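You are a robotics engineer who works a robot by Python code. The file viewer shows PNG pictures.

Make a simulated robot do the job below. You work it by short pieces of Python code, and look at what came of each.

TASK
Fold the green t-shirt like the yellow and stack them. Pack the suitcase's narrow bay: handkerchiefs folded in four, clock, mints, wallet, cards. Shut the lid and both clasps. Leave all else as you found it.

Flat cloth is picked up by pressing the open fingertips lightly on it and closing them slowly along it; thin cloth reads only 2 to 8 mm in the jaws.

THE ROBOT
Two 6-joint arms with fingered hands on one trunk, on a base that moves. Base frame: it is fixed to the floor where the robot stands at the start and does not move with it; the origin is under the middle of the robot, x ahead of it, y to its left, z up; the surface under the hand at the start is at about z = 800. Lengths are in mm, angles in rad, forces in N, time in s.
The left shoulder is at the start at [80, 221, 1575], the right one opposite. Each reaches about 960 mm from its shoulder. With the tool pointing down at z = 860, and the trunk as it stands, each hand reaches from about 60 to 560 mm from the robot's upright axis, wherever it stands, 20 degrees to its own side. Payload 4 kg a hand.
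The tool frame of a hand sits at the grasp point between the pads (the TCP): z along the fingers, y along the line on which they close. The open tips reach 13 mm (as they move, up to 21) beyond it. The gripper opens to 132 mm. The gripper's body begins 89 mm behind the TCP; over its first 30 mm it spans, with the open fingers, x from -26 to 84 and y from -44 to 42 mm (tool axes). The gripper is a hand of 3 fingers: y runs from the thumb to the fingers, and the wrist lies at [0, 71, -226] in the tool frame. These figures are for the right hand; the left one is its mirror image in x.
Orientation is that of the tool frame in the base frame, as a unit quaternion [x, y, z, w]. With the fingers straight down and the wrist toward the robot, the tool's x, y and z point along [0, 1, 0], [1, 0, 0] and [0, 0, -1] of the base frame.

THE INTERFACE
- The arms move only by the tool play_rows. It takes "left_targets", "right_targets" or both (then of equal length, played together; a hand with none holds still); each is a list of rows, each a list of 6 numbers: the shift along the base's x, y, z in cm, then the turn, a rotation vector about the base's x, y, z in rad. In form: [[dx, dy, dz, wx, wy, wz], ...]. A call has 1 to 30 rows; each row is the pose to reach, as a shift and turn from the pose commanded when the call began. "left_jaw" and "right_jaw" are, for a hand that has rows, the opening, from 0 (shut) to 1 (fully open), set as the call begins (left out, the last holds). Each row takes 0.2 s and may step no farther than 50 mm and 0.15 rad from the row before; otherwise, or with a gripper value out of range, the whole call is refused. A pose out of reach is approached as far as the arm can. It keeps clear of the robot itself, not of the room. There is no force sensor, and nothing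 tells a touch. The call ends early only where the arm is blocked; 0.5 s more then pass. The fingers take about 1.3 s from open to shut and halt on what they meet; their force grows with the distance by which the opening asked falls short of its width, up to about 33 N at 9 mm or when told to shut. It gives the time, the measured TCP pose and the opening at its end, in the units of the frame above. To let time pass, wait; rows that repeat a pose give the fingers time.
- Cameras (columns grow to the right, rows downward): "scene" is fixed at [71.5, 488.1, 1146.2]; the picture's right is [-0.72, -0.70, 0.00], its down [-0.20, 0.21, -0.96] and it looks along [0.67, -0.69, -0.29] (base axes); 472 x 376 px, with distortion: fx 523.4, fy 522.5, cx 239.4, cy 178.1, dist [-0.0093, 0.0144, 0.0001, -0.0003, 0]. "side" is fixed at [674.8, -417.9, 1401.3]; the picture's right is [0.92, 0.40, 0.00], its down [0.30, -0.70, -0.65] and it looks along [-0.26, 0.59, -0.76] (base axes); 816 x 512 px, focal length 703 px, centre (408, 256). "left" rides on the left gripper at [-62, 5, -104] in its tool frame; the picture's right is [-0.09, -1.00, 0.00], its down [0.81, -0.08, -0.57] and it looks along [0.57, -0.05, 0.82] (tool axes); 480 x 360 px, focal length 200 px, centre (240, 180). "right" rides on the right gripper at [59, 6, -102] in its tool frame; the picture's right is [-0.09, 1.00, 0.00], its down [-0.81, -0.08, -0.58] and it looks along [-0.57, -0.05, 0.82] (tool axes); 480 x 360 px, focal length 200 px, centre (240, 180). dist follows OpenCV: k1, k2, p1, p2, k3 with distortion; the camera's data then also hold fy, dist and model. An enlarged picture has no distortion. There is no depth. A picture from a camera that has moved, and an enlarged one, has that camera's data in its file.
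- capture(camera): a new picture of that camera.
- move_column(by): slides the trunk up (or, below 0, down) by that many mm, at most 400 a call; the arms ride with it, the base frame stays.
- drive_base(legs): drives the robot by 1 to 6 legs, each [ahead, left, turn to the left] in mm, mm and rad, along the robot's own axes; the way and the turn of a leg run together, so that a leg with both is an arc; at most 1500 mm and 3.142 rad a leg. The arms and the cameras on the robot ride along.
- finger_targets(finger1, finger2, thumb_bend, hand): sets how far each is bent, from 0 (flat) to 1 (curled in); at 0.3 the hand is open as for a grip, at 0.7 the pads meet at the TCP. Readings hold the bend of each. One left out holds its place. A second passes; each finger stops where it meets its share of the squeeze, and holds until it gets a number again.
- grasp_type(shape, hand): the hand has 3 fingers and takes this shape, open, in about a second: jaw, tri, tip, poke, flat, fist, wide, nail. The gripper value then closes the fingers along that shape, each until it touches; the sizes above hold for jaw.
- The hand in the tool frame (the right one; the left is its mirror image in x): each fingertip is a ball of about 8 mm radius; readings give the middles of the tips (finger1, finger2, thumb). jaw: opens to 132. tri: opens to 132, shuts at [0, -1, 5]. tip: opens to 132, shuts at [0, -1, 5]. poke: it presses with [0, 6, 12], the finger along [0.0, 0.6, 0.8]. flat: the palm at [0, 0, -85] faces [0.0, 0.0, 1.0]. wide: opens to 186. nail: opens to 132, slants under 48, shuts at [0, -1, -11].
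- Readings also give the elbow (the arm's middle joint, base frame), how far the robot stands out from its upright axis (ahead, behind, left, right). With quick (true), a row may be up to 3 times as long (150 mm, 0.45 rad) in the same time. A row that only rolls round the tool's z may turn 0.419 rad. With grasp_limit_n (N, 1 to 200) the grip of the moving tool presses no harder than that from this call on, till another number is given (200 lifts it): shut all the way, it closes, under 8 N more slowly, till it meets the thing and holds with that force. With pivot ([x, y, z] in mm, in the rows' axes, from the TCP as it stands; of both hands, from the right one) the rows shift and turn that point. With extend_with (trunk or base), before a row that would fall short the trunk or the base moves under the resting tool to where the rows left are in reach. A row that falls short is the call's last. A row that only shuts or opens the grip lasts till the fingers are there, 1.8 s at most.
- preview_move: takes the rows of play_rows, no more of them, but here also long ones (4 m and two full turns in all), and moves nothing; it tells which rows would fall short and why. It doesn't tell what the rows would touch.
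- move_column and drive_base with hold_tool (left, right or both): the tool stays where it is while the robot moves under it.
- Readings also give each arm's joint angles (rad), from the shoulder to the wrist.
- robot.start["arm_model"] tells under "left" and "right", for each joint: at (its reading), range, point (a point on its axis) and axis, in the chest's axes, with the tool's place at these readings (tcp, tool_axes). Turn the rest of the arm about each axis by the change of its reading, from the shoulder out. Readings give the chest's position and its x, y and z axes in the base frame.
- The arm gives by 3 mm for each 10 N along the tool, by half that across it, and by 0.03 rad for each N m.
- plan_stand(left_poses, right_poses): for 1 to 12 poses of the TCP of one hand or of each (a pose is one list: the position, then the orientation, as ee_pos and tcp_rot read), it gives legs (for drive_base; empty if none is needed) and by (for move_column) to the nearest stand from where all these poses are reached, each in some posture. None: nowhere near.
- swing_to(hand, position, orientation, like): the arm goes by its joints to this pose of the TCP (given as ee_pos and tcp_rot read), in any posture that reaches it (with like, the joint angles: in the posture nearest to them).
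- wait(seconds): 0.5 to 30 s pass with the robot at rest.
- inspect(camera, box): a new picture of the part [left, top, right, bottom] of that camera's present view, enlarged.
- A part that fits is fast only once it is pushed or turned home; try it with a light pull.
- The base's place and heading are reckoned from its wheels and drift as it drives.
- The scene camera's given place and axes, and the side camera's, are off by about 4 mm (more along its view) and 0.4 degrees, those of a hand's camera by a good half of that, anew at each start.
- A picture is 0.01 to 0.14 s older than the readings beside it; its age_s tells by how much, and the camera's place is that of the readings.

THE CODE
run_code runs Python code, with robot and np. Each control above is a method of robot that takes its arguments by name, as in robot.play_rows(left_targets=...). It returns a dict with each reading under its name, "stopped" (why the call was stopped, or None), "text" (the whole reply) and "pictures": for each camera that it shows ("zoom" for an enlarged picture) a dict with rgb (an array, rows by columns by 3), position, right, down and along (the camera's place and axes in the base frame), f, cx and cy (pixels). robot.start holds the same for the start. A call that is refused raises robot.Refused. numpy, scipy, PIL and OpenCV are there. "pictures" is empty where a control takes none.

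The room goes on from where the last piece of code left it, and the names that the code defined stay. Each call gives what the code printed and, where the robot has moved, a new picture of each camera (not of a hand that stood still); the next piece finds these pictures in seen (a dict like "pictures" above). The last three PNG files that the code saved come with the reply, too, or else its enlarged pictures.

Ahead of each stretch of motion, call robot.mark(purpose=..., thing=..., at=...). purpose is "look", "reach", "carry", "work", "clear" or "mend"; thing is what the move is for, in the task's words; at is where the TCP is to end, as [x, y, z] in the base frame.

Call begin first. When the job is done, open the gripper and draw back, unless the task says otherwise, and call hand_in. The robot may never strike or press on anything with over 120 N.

Request:
begin()

```text
The code runs in /workdir/runs/start0.
time: 0.0
left_ee_pos: [524.5, 214.2, 898.8]
left_tcp_rot: [0.707, 0.707, -0.001, -0.001]
left_width: 131.9
left_shape: jaw
left_bend: [0.3, 0.3, 0.3]
left_fingertips: [[-11.6, 73.8, 5.6], [12.9, 73.8, 5.0], [-0.5, -75.2, 3.8]]
left_joint angles: [-0.012, 0.433, 0.0, 0.878, 0.009, -2.007, 0.014]
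left_elbow: [272.0, 218.0, 1251.0]
right_ee_pos: [521.3, -206.6, 899.2]
right_tcp_rot: [0.706, 0.708, 0.0, 0.0]
right_width: 131.9
right_shape: jaw
right_bend: [0.3, 0.3, 0.3]
right_fingertips: [[12.3, 73.8, 5.1], [-12.3, 74.1, 5.2], [0.0, -74.7, 3.9]]
right_joint angles: [-0.028, 0.417, 0.0, 0.904, 0.019, -2.016, 0.028]
right_elbow: [267.0, -216.0, 1248.0]
trunk travel left (down, up): [-828.0, 12.0]
robot x, y, heading: [3.0, 2.5, 0.0]
stands out: [650.0, 290.0, 290.0, 290.0]
chest position: [4.6, 0.0, 1575.2]
chest axes: [[1.0, 0.0, -0.0029], [0.0, 1.0, 0.0], [0.0029, 0.0, 1.0]]
at 0 s; pictures: scene, right, left, side
```

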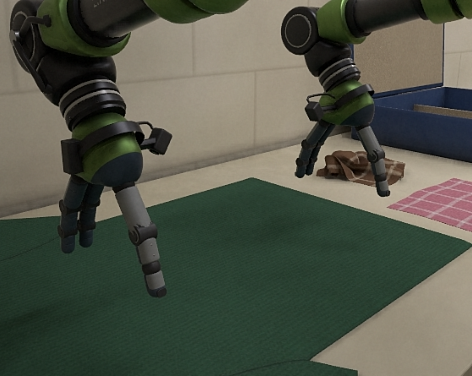

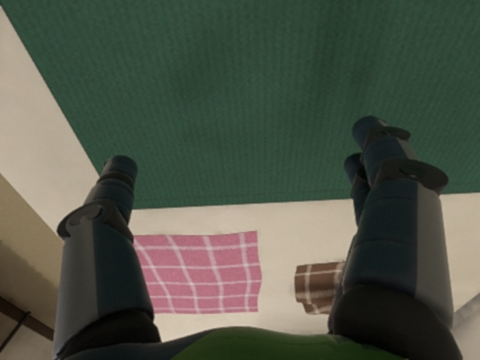

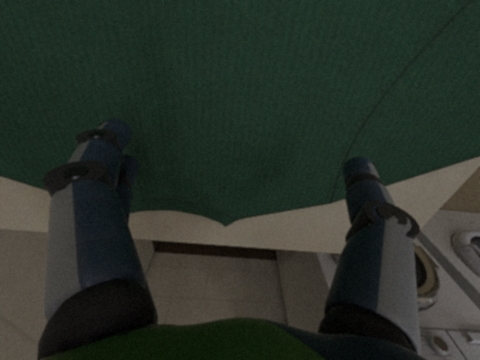

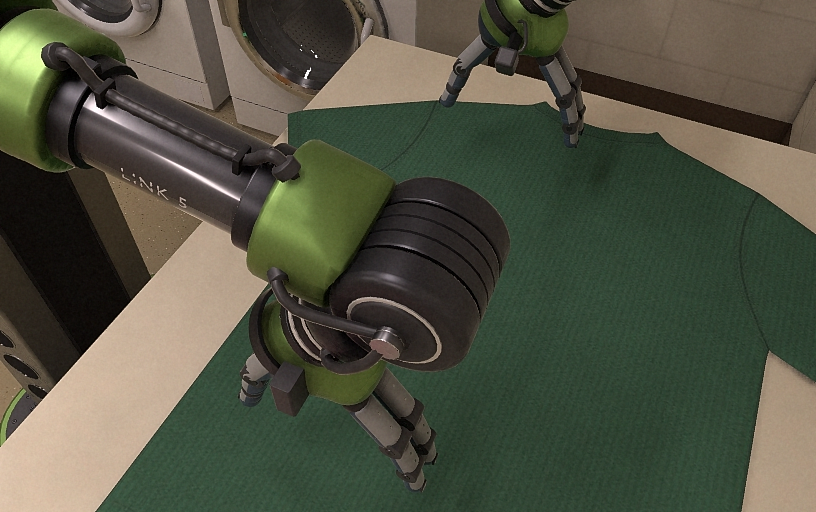

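```python
import json, os
print(robot.start.keys())
for k,v in robot.start.items():
    if k not in ('pictures','text'):
        print(k, v)
for k,p in robot.start['pictures'].items():
    print(k, {kk:(vv if kk!='rgb' else vv.shape) for kk,vv in p.items()})
print(os.listdir('.'))
print([m for m in dir(robot) if not m.startswith('_')])
r=robot.inspect(camera='scene', box=[290,60,472,240])
```

```text
dict_keys(['stopped', 'text', 'time', 'left_ee_pos', 'left_tcp_rot', 'left_width', 'left_shape', 'left_bend', 'left_fingertips', 'left_joint angles', 'left_elbow', 'right_ee_pos', 'right_tcp_rot', 'right_width', 'right_shape', 'right_bend', 'right_fingertips', 'right_joint angles', 'right_elbow', 'trunk travel left (down, up)', 'robot x, y, heading', 'stands out', 'chest position', 'chest axes', 'pictures', 'arm_model'])
stopped None
time 0.0
left_ee_pos [524.5, 214.2, 898.8]
left_tcp_rot [0.707, 0.707, -0.001, -0.001]
left_width 131.9
left_shape jaw
left_bend [0.3, 0.3, 0.3]
left_fingertips [[-11.6, 73.8, 5.6], [12.9, 73.8, 5.0], [-0.5, -75.2, 3.8]]
left_joint angles [-0.012, 0.433, 0.0, 0.878, 0.009, -2.007, 0.014]
left_elbow [272.0, 218.0, 1251.0]
right_ee_pos [521.3, -206.6, 899.2]
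right_tcp_rot [0.706, 0.708, 0.0, 0.0]
right_width 131.9
right_shape jaw
right_bend [0.3, 0.3, 0.3]
right_fingertips [[12.3, 73.8, 5.1], [-12.3, 74.1, 5.2], [0.0, -74.7, 3.9]]
right_joint angles [-0.028, 0.417, 0.0, 0.904, 0.019, -2.016, 0.028]
right_elbow [267.0, -216.0, 1248.0]
trunk travel left (down, up) [-828.0, 12.0]
robot x, y, heading [3.0, 2.5, 0.0]
stands out [650.0, 290.0, 290.0, 290.0]
chest position [4.6, 0.0, 1575.2]
chest axes [[1.0, 0.0, -0.0029], [0.0, 1.0, 0.0], [0.0029, 0.0, 1.0]]
arm_model {'left': {'at': [-0.01292, 0.43232, 0.0, 0.8786, 0.00942, -2.00765, 0.01431], 'range': [[-1.8675, 1.8675], [-1.15192, 2.16421], [0.0, 0.0], [0.03491, 2.56563], [-2.86234, 2.86234], [-2.00713, 2.00713], [-3.00197, 3.00197]], 'point': [[75.1, 220.8, 104.0], [75.4, 220.8, 0.4], [122.8, 220.2, -101.6], [267.8, 218.3, -323.7], [364.0, 217.1, -388.2], [588.9, 214.2, -447.3], [544.2, 214.2, -501.1]], 'axis': [[-0.0029, 0.0, 1.0], [-0.0129, -0.9999, -0.0001], [0.0, 0.0, 0.0], [-0.0129, -0.9999, -0.0001], [-0.9671, 0.0125, 0.2542], [-0.0105, -0.9999, 0.0091], [0.6395, 0.0002, 0.7688]], 'slides': [False, False, False, False, False, False, False], 'tcp': [519.2, 214.2, -673.2], 'tool_axes': [[-0.0005, 1.0, 0.0001], [1.0, 0.0005, 0.0043], [0.0043, 0.0001, -1.0]]}, 'right': {'at': [-0.0281, 0.41766, 0.0, 0.90338, 0.01902, -2.01551, 0.02845], 'range': [[-1.8675, 1.8675], [-1.15192, 2.16421], [0.0, 0.0], [0.03491, 2.56563], [-2.86234, 2.86234], [-2.00713, 2.00713], [-3.00197, 3.00197]], 'point': [[75.1, -220.9, 104.0], [75.4, -220.9, 0.4], [121.3, -219.6, -102.3], [263.0, -215.6, -326.5], [359.8, -212.9, -390.0], [585.3, -206.6, -446.8], [540.6, -206.6, -500.7]], 'axis': [[0.0029, 0.0, -1.0], [0.0281, -0.9996, 0.0001], [0.0, 0.0, 0.0], [0.0281, -0.9996, 0.0001], [0.9693, 0.0272, -0.2443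], [0.0234, -0.9996, -0.0184], [-0.6379, -0.0008, -0.7701]], 'slides': [False, False, False, False, False, False, False], 'tcp': [516.0, -206.6, -672.9], 'tool_axes': [[-0.0015, 1.0, 0.0002], [1.0, 0.0015, 0.0063], [0.0063, 0.0002, -1.0]]}}
scene {'position': array([  71.5,  488.1, 1146.2]), 'right': array([-0.7161, -0.698 ,  0.    ]), 'down': array([-0.2034,  0.2087, -0.9566]), 'along': array([ 0.6677, -0.685 , -0.2914]), 'f': 523.4, 'cx': 239.4, 'cy': 178.1, 'fy': 522.5, 'dist': array([-0.0093,  0.0144,  0.0001, -0.0003,  0.    ]), 'model': 'radial', 'age_s': 0.025, 'rgb': (376, 472, 3)}
right {'position': array([ 527.8, -147.3, 1001.1]), 'right': array([ 9.957e-01, -9.250e-02, -2.000e-04]), 'down': array([-0.0754, -0.8134,  0.5768]), 'along': array([-0.0535, -0.5743, -0.8169]), 'f': 200.2, 'cx': 240.0, 'cy': 180.0, 'age_s': 0.037, 'rgb': (360, 480, 3)}
left {'position': array([ 529.4,  153.8, 1003.4]), 'right': array([-0.9957, -0.0927,  0.0032]), 'down': array([-0.0741,  0.8152,  0.5744]), 'along': array([-0.0559,  0.5717, -0.8186]), 'f': 200.2, 'cx': 240.0, 'cy': 180.0, 'age_s': 0.02, 'rgb': (360, 480, 3)}
side {'position': array([ 674.8, -417.9, 1401.3]), 'right': array([0.9173, 0.3982, 0.    ]), 'down': array([ 0.3043, -0.7009, -0.6451]), 'along': array([-0.2569,  0.5917, -0.7641]), 'f': 703.4, 'cx': 408.0, 'cy': 256.0, 'age_s': 0.033, 'rgb': (512, 816, 3)}
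['now.json', '.link', '.new', '.mark', '.shown', 'printed.txt', 'pics']
['Refused', 'start']
at 0 s; pictures: 002_zoom.png
```

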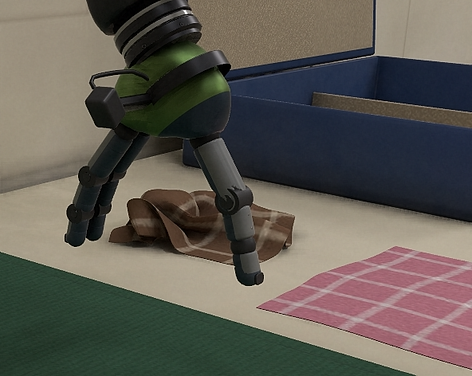

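```python
import cv2
from PIL import Image, ImageDraw
from scipy.spatial.transform import Rotation as R
np.set_printoptions(precision=1, suppress=True, linewidth=150)
def ray(p,u,v):
    fx=p['f']; fy=p.get('fy',fx)
    if 'dist' in p and p['dist'] is not None:
        K=np.array([[fx,0,p['cx']],[0,fy,p['cy']],[0,0,1.]])
        x,y=cv2.undistortPoints(np.array([[[u,v]]],float),K,np.array(p['dist'],float))[0,0]
    else:
        x=(u-p['cx'])/fx; y=(v-p['cy'])/fy
    d=np.array(p['along'])+x*np.array(p['right'])+y*np.array(p['down'])
    return np.array(p['position'],float), d/np.linalg.norm(d)
def onz(p,u,v,z=800):
    o,d=ray(p,u,v); t=(z-o[2])/d[2]; return o+t*d
def proj(p,P):
    P=np.atleast_2d(np.array(P,float))-np.array(p['position'])
    zc=P@np.array(p['along']); x=P@np.array(p['right'])/zc; y=P@np.array(p['down'])/zc
    if 'dist' in p and p['dist'] is not None:
        k1,k2,p1,p2,k3=p['dist']; r2=x*x+y*y; s=1+k1*r2+k2*r2*r2+k3*r2**3
        x,y=x*s+2*p1*x*y+p2*(r2+2*x*x), y*s+p1*(r2+2*y*y)+2*p2*x*y
    return np.stack([p['cx']+p['f']*x, p['cy']+p.get('fy',p['f'])*y],1), zc
def tri(*obs):
    A=np.zeros((3,3)); b=np.zeros(3); rs=[]
    for p,u,v in obs:
        o,d=ray(p,u,v); M=np.eye(3)-np.outer(d,d); A+=M; b+=M@o; rs.append((o,M))
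    X=np.linalg.solve(A,b)
    return X,[round(float(np.linalg.norm(M@(X-o))),1) for o,M in rs]
def ortho(p,x0,x1,y0,y1,z=800,s=1.0,grid=50,name=None,gain=1.0):
    # top view: up = +x, left = +y
    xs=np.arange(x1,x0,-1/s); ys=np.arange(y1,y0,-1/s)
    X,Y=np.meshgrid(xs,ys,indexing='ij')
    P=np.stack([X.ravel(),Y.ravel(),np.full(X.size,z)],1)
    uv,zc=proj(p,P); uv[zc<=1]=-1e4
    mx=uv[:,0].reshape(X.shape).astype(np.float32); my=uv[:,1].reshape(X.shape).astype(np.float32)
    im=cv2.remap(np.ascontiguousarray(p['rgb']),mx,my,cv2.INTER_CUBIC)
    im=np.clip(im.astype(float)*gain,0,255).astype(np.uint8)
    if grid:
        ov=im.copy()
        for x in np.arange(np.ceil(x0/grid)*grid,x1,grid):
            r=int(round((x1-x)*s)); cv2.line(ov,(0,r),(im.shape[1],r),(255,255,255),1)
        for y in np.arange(np.ceil(y0/grid)*grid,y1,grid):
            c=int(round((y1-y)*s)); cv2.line(ov,(c,0),(c,im.shape[0]),(255,255,255),1)
        im=cv2.addWeighted(ov,0.25,im,0.75,0)
        for x in np.arange(np.ceil(x0/grid)*grid,x1,grid):
            r=int(round((x1-x)*s)); cv2.putText(im,str(int(x)),(2,r-2),0,0.35,(255,255,0),1)
        for y in np.arange(np.ceil(y0/grid)*grid,y1,grid):
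            c=int(round((y1-y)*s)); cv2.putText(im,str(int(y)),(c+2,10),0,0.35,(255,255,0),1)
    if name: Image.fromarray(im).save(name)
    return im
S0=robot.start['pictures']
a=ortho(S0['side'],200,1200,-400,600,s=0.9,name='o_side.png',gain=1.3)
a=ortho(S0['scene'],200,1200,-1400,400,s=0.6,grid=100,name='o_scene.png',gain=1.3)
a=ortho(S0['right'],100,1200,-1200,0,s=0.8,grid=100,name='o_right.png',gain=1.3)
```

```text
at 0 s; pictures: o_side.png, o_scene.png, o_right.png
```

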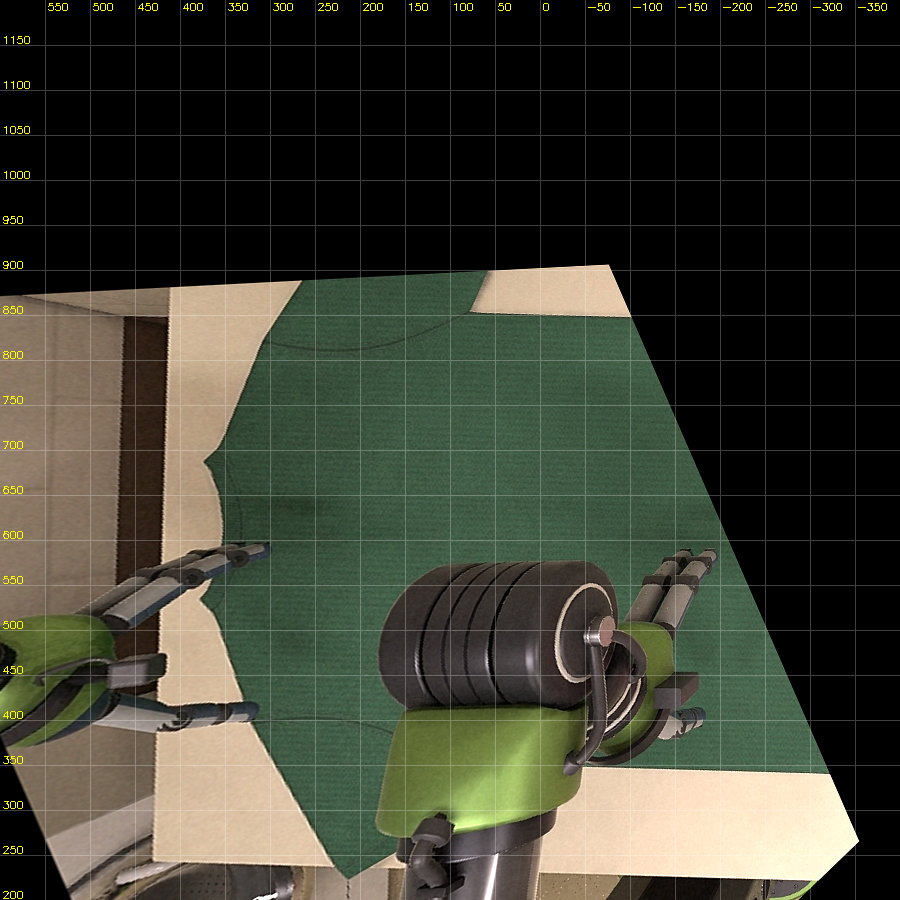

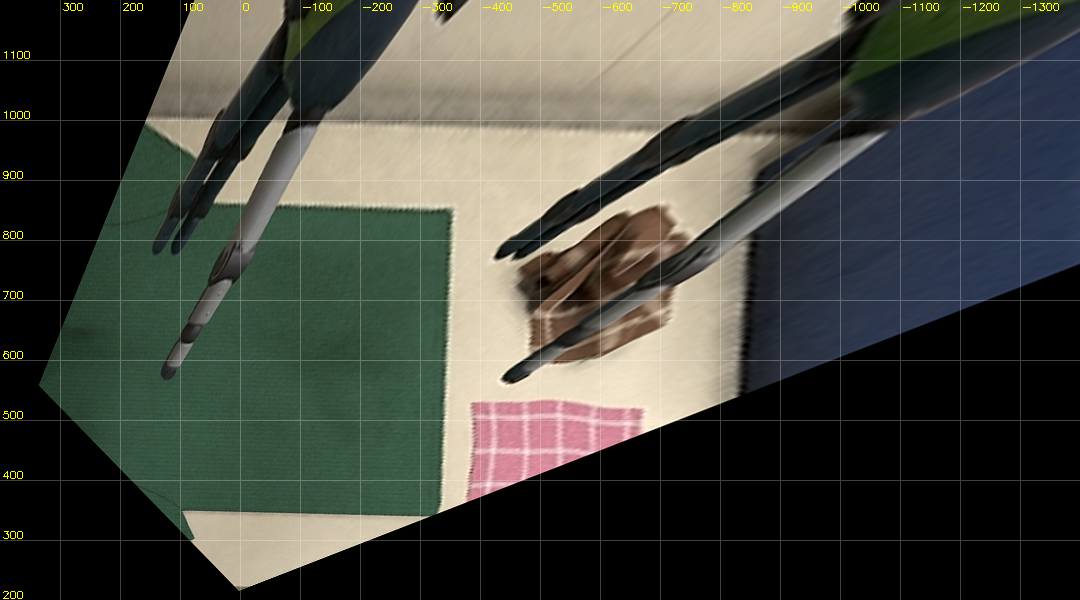

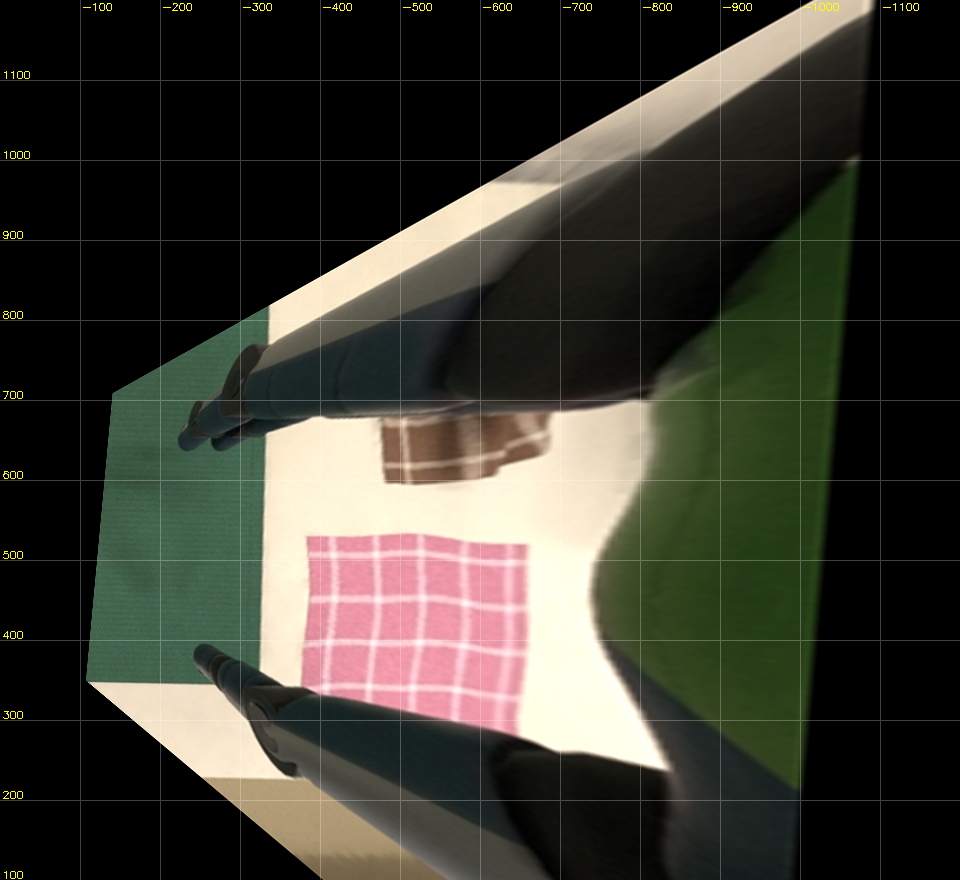

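```python
from scipy.optimize import least_squares
AM=robot.start['arm_model']
def fk_chest(h,q):
    m=AM[h]; T=np.eye(4); pts=[]
    for i in range(7):
        ax=np.array(m['axis'][i],float); pt=np.array(m['point'][i],float)
        pts.append(T[:3,:3]@pt+T[:3,3])
        if np.linalg.norm(ax)<0.5: continue
        Rm=R.from_rotvec(ax/np.linalg.norm(ax)*(q[i]-m['at'][i])).as_matrix()
        Ti=np.eye(4); Ti[:3,:3]=Rm; Ti[:3,3]=pt-Rm@pt
        T=T@Ti
    p=T[:3,:3]@np.array(m['tcp'])+T[:3,3]
    Rt=T[:3,:3]@np.array(m['tool_axes']).T
    return p,Rt,np.array(pts)
IDX=[0,1,3,4,5,6]
def ik(h,P,Rt,chest=(4.6,0,1575.2),yaw=0.0,q0=None):
    m=AM[h]; Rc=R.from_euler('z',yaw).as_matrix()
    Pc=Rc.T@(np.array(P,float)-np.array(chest,float)); Rtc=Rc.T@Rt
    lo=np.array([m['range'][i][0] for i in IDX]); hi=np.array([m['range'][i][1] for i in IDX])
    q0=np.array(m['at'] if q0 is None else q0,float)
    def f(x):
        q=np.zeros(7); q[IDX]=x; p,Rr,_=fk_chest(h,q)
        return np.r_[(p-Pc),200*R.from_matrix(Rr@Rtc.T).as_rotvec()]
    s=least_squares(f,np.clip(q0[IDX],lo+1e-4,hi-1e-4),bounds=(lo,hi),max_nfev=60)
    q=np.zeros(7); q[IDX]=s.x
    return q,float(np.linalg.norm(s.fun))
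R0=np.array([[0,1,0],[1,0,0],[0,0,-1.]]).T
def Rz(a): return R.from_euler('z',a,degrees=True).as_matrix()
def Ry(a): return R.from_euler('y',a,degrees=True).as_matrix()
def Rx(a): return R.from_euler('x',a,degrees=True).as_matrix()
np.set_printoptions(precision=2)
print(ik('right',[521.3,-206.6,899.2],R0))
for h in ['left','right']:
  y=220 if h=='left' else -220
  for yaw in [0,45,90,135,170,-45,-90,-135,-170]:
    out=[]
    for cz in [1575,1450,1350,1250,1150]:
        best=None; q=None
        # go round by steps
        q=np.array(AM[h]['at'])
        for a in np.linspace(0,yaw,5): q,e=ik(h,[450,y,810],Rz(a)@R0,chest=(4.6,0,cz),q0=q)
        for x in range(450,1100,25):
            q,e=ik(h,[x,y,810],Rz(yaw)@R0,chest=(4.6,0,cz),q0=q)
            if e<2: best=x
        out.append(best)
    print(h,yaw,out)
  break
r=robot.inspect(camera='left', box=[0,200,480,360])
r=robot.inspect(camera='side', box=[0,150,300,512])
r=robot.inspect(camera='scene', box=[340,0,472,170])
```

```text
(array([-0.03,  0.43,  0.  ,  0.87,  0.02, -2.  ,  0.03]), 8.220929492732023e-13)
left 0 [475, 600, None, None, None]
left 45 [500, 600, 675, None, None]
left 90 [550, 650, 725, 750, 775]
left 135 [600, 700, 775, 800, 825]
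left 170 [625, 725, 800, 825, 850]
left -45 [500, 600, 675, None, None]
left -90 [550, 650, 725, 750, 775]
left -135 [600, 700, 775, 800, 825]
left -170 [625, 725, 800, 825, 850]
at 0 s; pictures: 003_zoom.png, 004_zoom.png, 005_zoom.png
```

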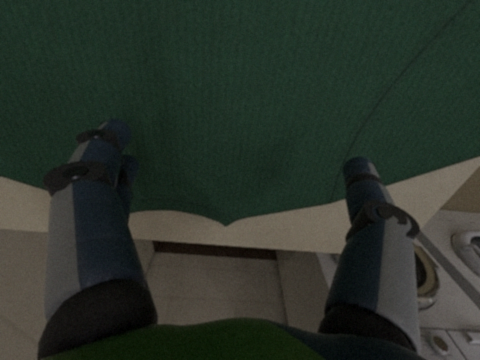

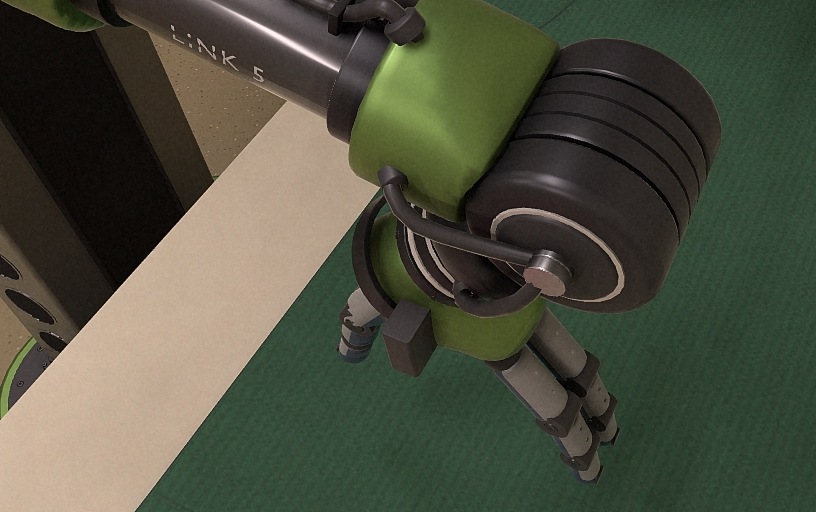

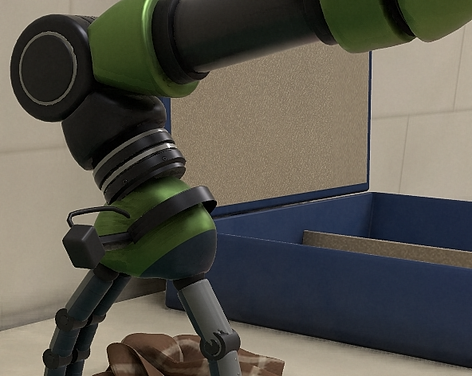

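```python
from scipy.spatial.transform import Slerp
from scipy.interpolate import CubicSpline, PchipInterpolator
ST=dict(robot.start)
CMD={}
def meas(h): return np.array(ST[h+'_ee_pos'],float), R.from_quat(ST[h+'_tcp_rot']).as_matrix()
def sync(hs=('left','right')):
    for h in hs: CMD[h]=meas(h)
sync()
def upd(r):
    for k,v in r.items():
        if k not in('pictures',): ST[k]=v
    return r
def status(full=False):
    s='t=%.1f base=%s chest=%s stopped=%s'%(ST['time'],ST.get('robot x, y, heading'),ST.get('chest position'),ST.get('stopped'))
    for h in ('left','right'):
        p,Rt=meas(h); pc,Rc=CMD[h]
        s+='\n %s p=%s d=%s dR=%.3f w=%s q=%s'%(h,np.round(p,1),np.round(p-pc,1),np.linalg.norm(R.from_matrix(Rt@Rc.T).as_rotvec()),ST[h+'_width'],np.round(ST[h+'_joint angles'],2))
        if full: s+='\n   tips=%s bend=%s'%(ST[h+'_fingertips'],ST[h+'_bend'])
    print(s)
def dense(h,wps,start=None,smooth=True,N=400):
    # wps: list of (P,Rm or None); returns dense poses and a cost measure
    p0,Rc=CMD[h] if start is None else start
    Ps=[np.array(p0,float)]; Rs=[Rc]
    for w in wps:
        Ps.append(np.array(w[0],float)); Rs.append(Rs[-1] if w[1] is None else w[1])
    return np.array(Ps),Rs
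def paths(spec,step=40,rstep=0.12,smooth=True,n=None,ease=True):
    # spec: {hand:[(P,R),...]} same number of waypoints for the hands
    D={h:dense(h,w) for h,w in spec.items()}
    K=len(next(iter(D.values()))[0])
    seg=np.zeros(K-1)
    for h,(Ps,Rs) in D.items():
        for i in range(K-1):
            seg[i]=max(seg[i],np.linalg.norm(Ps[i+1]-Ps[i])/step,np.linalg.norm(R.from_matrix(Rs[i+1]@Rs[i].T).as_rotvec())/rstep,1e-3)
    t=np.r_[0,np.cumsum(seg)]
    tt=np.linspace(0,t[-1],600); F={}
    c=np.zeros(599)
    for h,(Ps,Rs) in D.items():
        fp=PchipInterpolator(t,Ps) if (smooth and K>2) else (lambda x,Ps=Ps: np.stack([np.interp(x,t,Ps[:,k]) for k in range(3)],-1))
        fr=Slerp(t,R.from_matrix(np.array(Rs)))
        F[h]=(fp,fr)
        P=fp(tt); Q=fr(np.clip(tt,0,t[-1]))
        c=np.maximum(c,np.maximum(np.linalg.norm(np.diff(P,axis=0),axis=1)/step,(Q[1:]*Q[:-1].inv()).magnitude()/rstep))
    cs=np.r_[0,np.cumsum(c+1e-9)]
    if n is None: n=max(1,int(np.ceil(cs[-1]-1e-3)))
    if ease and n>=3:
        w=np.ones(n+1); w[0]=0.6; w[-1]=0.5
        u=np.cumsum(w)/w.sum()
    else: u=np.arange(1,n+1)/n
    ts=np.clip(np.interp(u*cs[-1],cs,tt),0,t[-1]); ts[-1]=t[-1]
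    return {h:list(zip(F[h][0](ts),F[h][1](ts).as_matrix())) for h in D}
def torows(h,poses):
    p0,Rc=CMD[h]
    return [[float(x) for x in np.r_[(p-p0)/10,R.from_matrix(Rm@Rc.T).as_rotvec()]] for p,Rm in poses]
def play(P,lj=None,rj=None,quiet=False,**kw):
    n=len(next(iter(P.values()))); i=0; r=None
    while i<n:
        m=min(30,n-i)
        a=dict(kw)
        for h in P: a[h+'_targets']=torows(h,P[h][i:i+m])
        if lj is not None and 'left' in P: a['left_jaw']=lj
        if rj is not None and 'right' in P: a['right_jaw']=rj
        r=upd(robot.play_rows(**a))
        for h in P: CMD[h]=(np.array(P[h][i+m-1][0]),np.array(P[h][i+m-1][1]))
        if r['stopped']:
            print('STOPPED:',r['stopped']); print(r['text'][:600]); status(); sync(list(P)); return r
        i+=m
    if not quiet: status()
    return r
def go(left=None,right=None,lj=None,rj=None,step=40,rstep=0.12,smooth=True,n=None,ease=True,quiet=False,**kw):
    spec={}
    if left is not None: spec['left']=left
    if right is not None: spec['right']=right
    return play(paths(spec,step,rstep,smooth,n,ease),lj,rj,quiet,**kw)
def chest():
    ax=np.array(ST['chest axes']); return np.array(ST['chest position'],float), float(np.arctan2(ax[0][1],ax[0][0]))
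def check(P,ch=None,yaw=None,q0=None,verbose=False):
    c,yw=chest()
    if ch is not None: c=ch
    if yaw is not None: yw=yaw
    out={}
    for h in P:
        q=np.array(ST[h+'_joint angles']) if q0 is None else q0[h]; es=[]; dq=0
        for p,Rm in P[h]:
            q1,e=ik(h,p,Rm,c,yw,q); dq=max(dq,np.abs(q1-q).max()); q=q1; es.append(e)
            if verbose: print(h,np.round(p),np.round(q,2),round(e,1))
        print(h,'rows',len(es),'max err %.1f'%max(es),'max dq %.2f'%dq,'q end',np.round(q,2)); out[h]=q
    return out
def preview(P):
    a={h+'_targets':torows(h,P[h][:30]) for h in P}
    print(robot.preview_move(**a)['text'])
CAM={'right':(np.array([59,6,-102.]),np.array([-0.09,1,0]),np.array([-0.81,-0.08,-0.58]),np.array([-0.57,-0.05,0.82])),
     'left':(np.array([-62,5,-104.]),np.array([-0.09,-1,0]),np.array([0.81,-0.08,-0.57]),np.array([0.57,-0.05,0.82]))}
def vcam(h,p,Rm):
    o,a,b,c=CAM[h]; return dict(position=np.array(p)+Rm@o,right=Rm@a,down=Rm@b,along=Rm@c,f=200.,cx=240.,cy=180.)
Rl=Rx(-22)@Ry(-35)@R0
print(Rl)
P=paths({'right':[([520,-480,1230],Rl)]})
check(P); preview(P)
print(proj(vcam('right',[520,-480,1230],Rl),[[600,-500,800],[600,-1000,800],[600,-1500,800],[600,-2000,800],[250,-1200,800],[1000,-1200,800]])[0])
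```

```text
[[ 0.    0.82  0.57]
 [ 0.93  0.21 -0.31]
 [-0.37  0.53 -0.76]]
right rows 12 max err 45.3 max dq 0.24 q end [ 0.45  0.17  0.    2.12 -0.45 -2.01 -0.71]
right hand would fall short: row 1, 2, 3, 4, 5, 6, 7, 8, 9, 10, 11, 12 (row 1: joint 5 at its end (1 is at the shoulder); short by 22.0 mm and 0.035 rad; no clear posture reaches the last pose from here; it does with the base 0.0 mm ahead and 200.0 to the left; it does with the tool turned by [0.0, -0.244, 0.105] rad about the base axes; with extend_with the robot looks for a place from which the rows are in reach)
right fingertips at the last pose, as now bent (base frame): [[582.0, -455.0, 1262.0], [582.0, -477.0, 1271.0], [460.0, -497.0, 1188.0]]
[[138.09  -7.27]
 [174.27 170.03]
 [185.48 224.97]
 [190.94 251.72]
 [ 92.43 238.01]
 [250.13 165.44]]
at 0 s; pictures: scene, side
```

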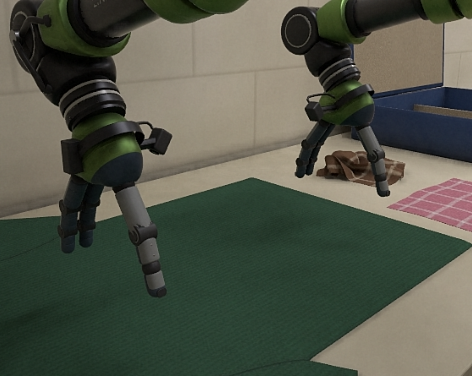

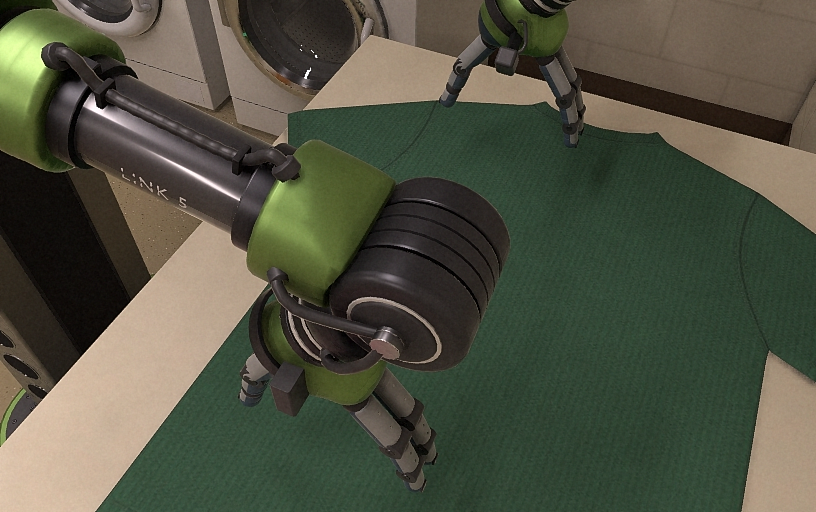

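```python
def fk(h,q,ch=None,yaw=None):
    c,yw=chest()
    if ch is not None: c=np.array(ch,float)
    if yaw is not None: yw=yaw
    Rc=R.from_euler('z',yw).as_matrix()
    p,Rt,pts=fk_chest(h,q)
    U,_,Vt=np.linalg.svd(Rc@Rt)
    return Rc@p+c,U@Vt,pts@Rc.T+c
q0=np.array(ST['right_joint angles'])
def cost(x):
    q=np.zeros(7); q[IDX]=x; p,Rt,pts=fk('right',q); c=vcam('right',p,Rt)
    uv,z=proj(c,[[600,-900,800],[600,-1400,800],[600,-2000,800]])
    return np.r_[(uv[1]-[235,130])/15,(uv[0,0]-uv[2,0])/60,(c['position'][2]-1330)/30,(c['position'][0]-430)/40,(c['position'][1]+620)/80,(x-q0[IDX])*0.7]
m=AM['right']; lo=np.array([m['range'][i][0] for i in IDX])+0.1; hi=np.array([m['range'][i][1] for i in IDX])-0.1
s=least_squares(cost,np.clip(q0[IDX],lo+.01,hi-.01),bounds=(lo,hi))
ql=np.zeros(7); ql[IDX]=s.x; p,Rt,pts=fk('right',ql); print(ql,p,Rt,pts)
c=vcam('right',p,Rt)
print(c['position'],proj(c,[[600,-500,800],[600,-1000,800],[600,-1500,800],[600,-2000,800],[250,-1200,800],[1000,-1200,800]])[0])
def jpath(h,q1,q0=None,k=8):
    q0=np.array(ST[h+'_joint angles']) if q0 is None else q0
    return [fk(h,q0+(q1-q0)*t)[:2] for t in np.linspace(0,1,k+1)[1:]]
W=jpath('right',ql)
print(np.array([w[0] for w in W]))
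P=paths({'right':W}); check(P); preview(P)
```

```text
[ 0.83  0.68  0.    1.47 -0.78 -1.91 -1.09] [ 456.08 -775.35 1269.88] [[-0.03  0.97  0.26]
 [ 0.83  0.17 -0.53]
 [-0.56  0.2  -0.81]] [[  79.7  -220.9  1679.2 ]
 [  80.   -220.9  1575.6 ]
 [ 128.07 -273.18 1488.35]
 [ 260.03 -416.92 1308.67]
 [ 335.66 -499.77 1337.39]
 [ 466.36 -643.17 1465.73]
 [ 436.7  -679.3  1413.6 ]]
[ 433.85 -671.04 1320.34] [[  412.61 -1837.73]
 [  240.68    32.47]
 [  230.75   140.53]
 [  227.18   179.38]
 [  128.05   106.23]
 [  336.11    79.99]]
[[ 566.26 -268.3   936.35]
 [ 598.74 -338.77  975.49]
 [ 615.89 -415.29 1018.8 ]
 [ 616.58 -494.74 1065.44]
 [ 600.34 -573.82 1114.62]
 [ 567.43 -649.14 1165.57]
 [ 518.79 -717.37 1217.56]
 [ 456.08 -775.35 1269.88]]
right rows 20 max err 0.0 max dq 0.06 q end [ 0.83  0.68  0.    1.47 -0.78 -1.91 -1.09]
every row is in reach
right fingertips at the last pose, as now bent (base frame): [[527.0, -756.0, 1275.0], [528.0, -776.0, 1288.0], [384.0, -790.0, 1253.0]]
at 0 s; pictures: scene, side
```

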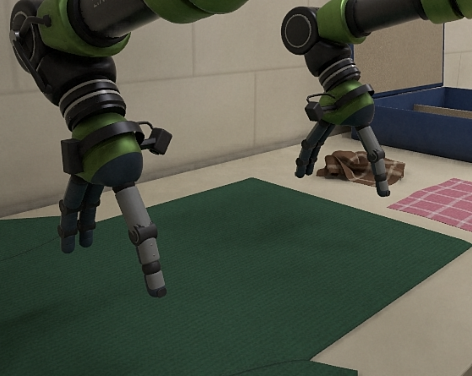

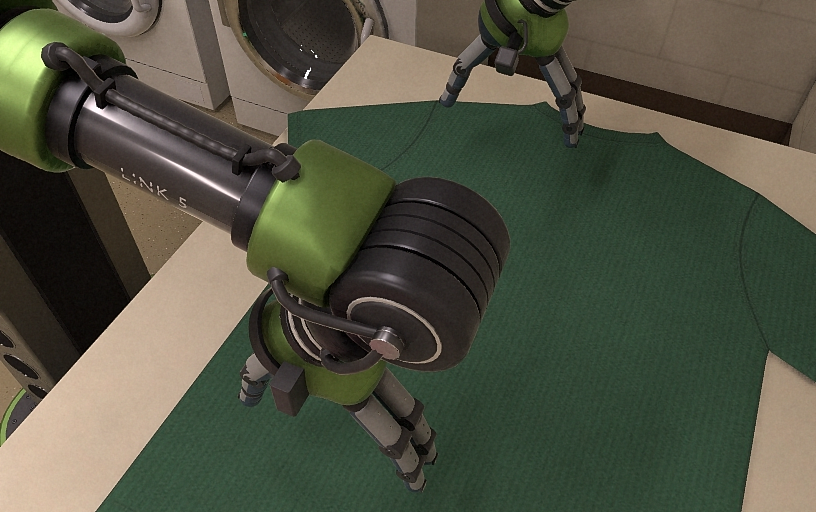

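```python
W=[]
for t in np.linspace(0,1,9)[1:]:
    q=q0+(ql-q0)*t; q[0]=q0[0]+(ql[0]-q0[0])*np.sin(t*np.pi/2)
    p,Rt,pts=fk('right',q); W.append((p,Rt)); print(np.round(p),round(np.linalg.norm(pts[5]-[675,-418,1401])))
robot.mark(purpose='look',thing='yellow t-shirt and the things to pack',at=[float(v) for v in W[-1][0]])
r=go(right=W)
```

```text
[ 563. -297.  936.] 272
[ 582. -397.  975.] 206
[ 579. -495. 1019.] 178
[ 560. -585. 1065.] 194
[ 530. -660. 1114.] 232
[ 498. -717. 1165.] 270
[ 472. -755. 1217.] 299
[ 456. -775. 1270.] 314
t=4.7 base=[3.0, 2.5, 0.0] chest=[4.3, -1.9, 1575.2] stopped=None
 left p=[524.3 213.3 899.2] d=[-0.2 -0.9  0.4] dR=0.002 w=131.9 q=[-0.01  0.43  0.    0.88  0.01 -2.01  0.01]
 right p=[ 456.1 -777.  1269.6] d=[ 0.  -1.7 -0.3] dR=0.004 w=131.9 q=[ 0.84  0.68  0.    1.48 -0.77 -1.91 -1.1 ]
at 5 s; pictures: scene, right, side
```

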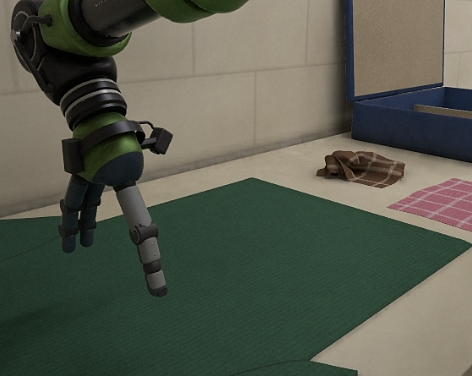

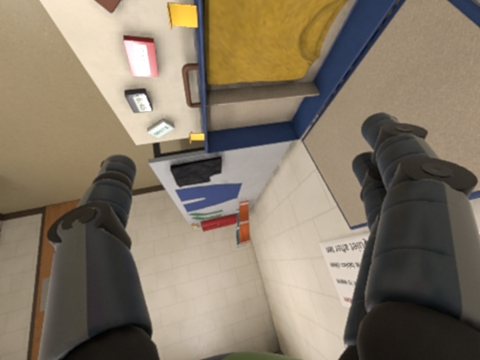

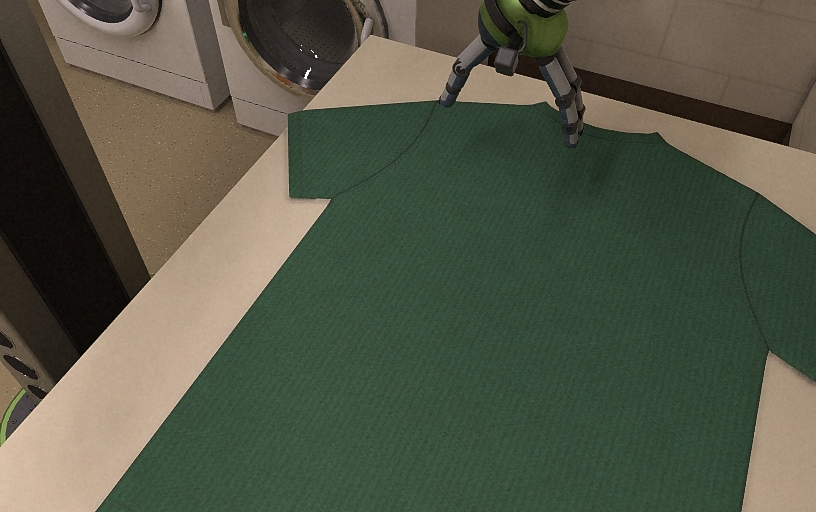

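```python
L1={k:v for k,v in seen.items()}
def zoom(cam,box):
    return robot.inspect(camera=cam,box=box)['pictures']['zoom']
Z1=zoom('right',[170,0,390,165])
Z2=zoom('right',[80,0,220,105])
Z3=zoom('right',[100,70,230,168])
```

```text
at 5 s; pictures: 012_zoom.png, 013_zoom.png, 014_zoom.png
```

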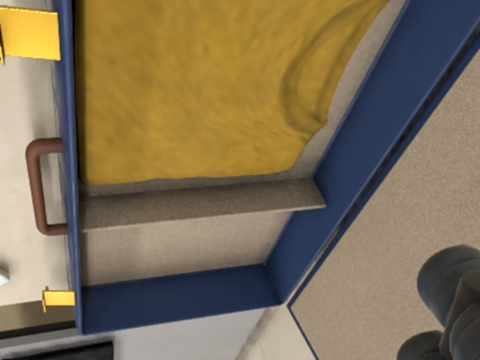

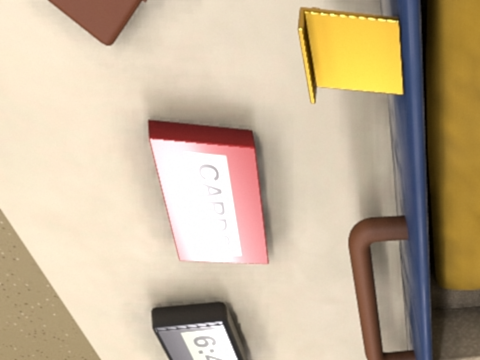

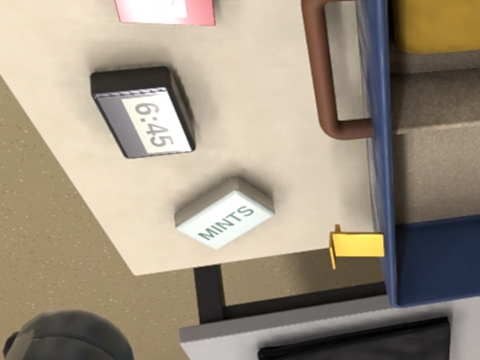

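```python
a=ortho(L1['right'],100,1100,-1600,-700,z=805,s=1.0,grid=50,name='o_r1.png')
cur=CMD['right']
for pp,Rm in [([560,-800,1250],Rx(22)@cur[1]),([600,-830,1250],Rx(25)@Ry(-8)@cur[1]),([620,-850,1220],Rx(25)@Ry(-10)@cur[1])]:
    c=vcam('right',pp,Rm); print(c['position'],proj(c,[[480,-840,800],[880,-840,800],[480,-1350,800],[880,-1350,800],[250,-850,800],[250,-1350,800]])[0].round().tolist())
    check(paths({'right':[(pp,Rm)]}))
```

```text
[ 537.77 -722.19 1335.86] [[149.0, 50.0], [315.0, 37.0], [192.0, 197.0], [284.0, 177.0], [30.0, 66.0], [130.0, 210.0]]
right rows 5 max err 3.9 max dq 0.38 q end [ 0.82  1.34  0.    0.21 -0.47 -1.68 -0.83]
[ 570.97 -755.27 1336.57] [[100.0, 58.0], [275.0, 28.0], [175.0, 210.0], [269.0, 176.0], [-36.0, 88.0], [110.0, 233.0]]
right rows 5 max err 30.0 max dq 0.52 q end [ 0.85  1.34  0.    0.21 -0.33 -1.55 -0.76]
[ 589.35 -774.83 1305.62] [[72.0, 54.0], [267.0, 18.0], [168.0, 217.0], [266.0, 177.0], [-87.0, 91.0], [99.0, 244.0]]
right rows 6 max err 49.5 max dq 0.61 q end [ 0.85  1.29  0.    0.21 -0.31 -1.43 -0.71]
at 5 s; pictures: o_r1.png
```

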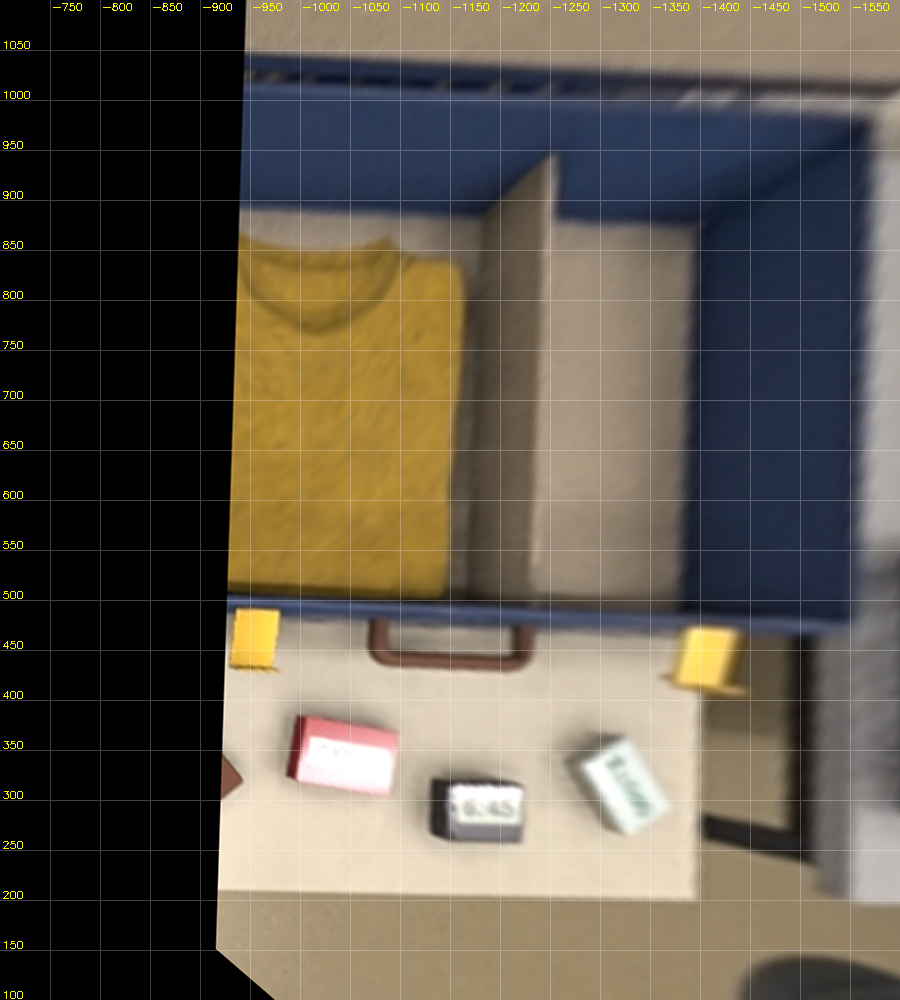

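```python
for pp,Rm in [([540,-760,1190],Rx(20)@cur[1]),([560,-760,1180],Rx(20)@Ry(-3)@cur[1])]:
    c=vcam('right',pp,Rm); print(c['position'],proj(c,[[480,-840,800],[880,-840,800],[480,-1350,800],[880,-1350,800],[250,-850,800],[250,-1350,800]])[0].round().tolist())
    P=paths({'right':[(pp,Rm)]}); check(P)
pp,Rm=[540,-760,1190],Rx(20)@cur[1]
robot.mark(purpose='look',thing='yellow t-shirt',at=pp)
r=go(right=[(pp,Rm)])
```

```text
[ 517.77 -679.24 1273.09] [[162.0, 71.0], [332.0, 54.0], [199.0, 208.0], [292.0, 187.0], [39.0, 89.0], [138.0, 222.0]]
right rows 4 max err 0.0 max dq 0.24 q end [ 0.8   0.96  0.    0.8  -0.51 -1.87 -0.9 ]
[ 535.16 -678.82 1261.93] [[144.0, 77.0], [318.0, 53.0], [192.0, 213.0], [285.0, 187.0], [13.0, 101.0], [130.0, 230.0]]
right rows 5 max err 0.0 max dq 0.22 q end [ 0.79  0.99  0.    0.71 -0.46 -1.8  -0.82]
t=7.1 base=[3.0, 2.5, 0.0] chest=[4.7, -2.2, 1575.2] stopped=None
 left p=[524.3 213.3 899. ] d=[-0.2 -0.9  0.2] dR=0.002 w=131.9 q=[-0.01  0.43  0.    0.88  0.01 -2.01  0.01]
 right p=[ 538.9 -760.1 1191.2] d=[-1.1 -0.1  1.2] dR=0.005 w=131.9 q=[ 0.8   0.95  0.    0.83 -0.51 -1.89 -0.92]
at 7 s; pictures: scene, right, side
```

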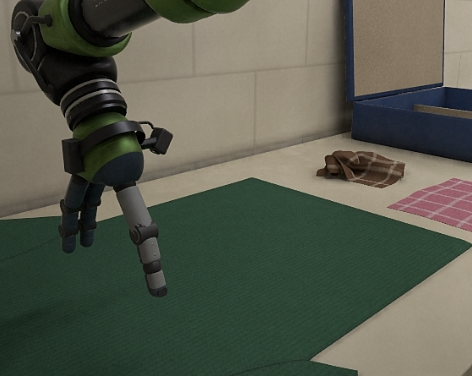

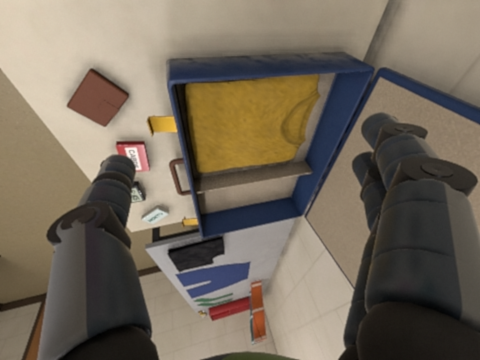

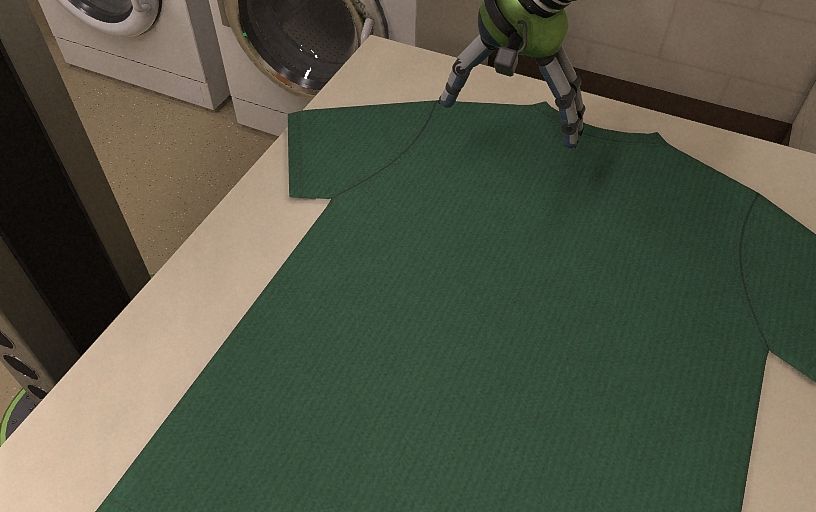

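```python
L2={k:v for k,v in seen.items()}
Z4=zoom('right',[160,40,380,205])
Z5=zoom('right',[140,120,340,270])
Z6=zoom('right',[50,50,210,170])
Z7=zoom('right',[270,60,350,120])
Z8=zoom('right',[260,115,340,175])
def up(p,k=2,name=None,gain=1.0):
    im=cv2.resize(p['rgb'],None,fx=k,fy=k,interpolation=cv2.INTER_CUBIC)
    im=np.clip(im*float(gain),0,255).astype(np.uint8)
    if name: Image.fromarray(im).save(name)
    return im
_=up(Z4,2,'z4.png',1.3); _=up(Z5,2,'z5.png',1.3)
a=ortho(Z4,450,950,-1250,-800,z=825,s=2,grid=50,name='o_r2.png',gain=1.3)
```

```text
at 7 s; pictures: z4.png, z5.png, o_r2.png
```

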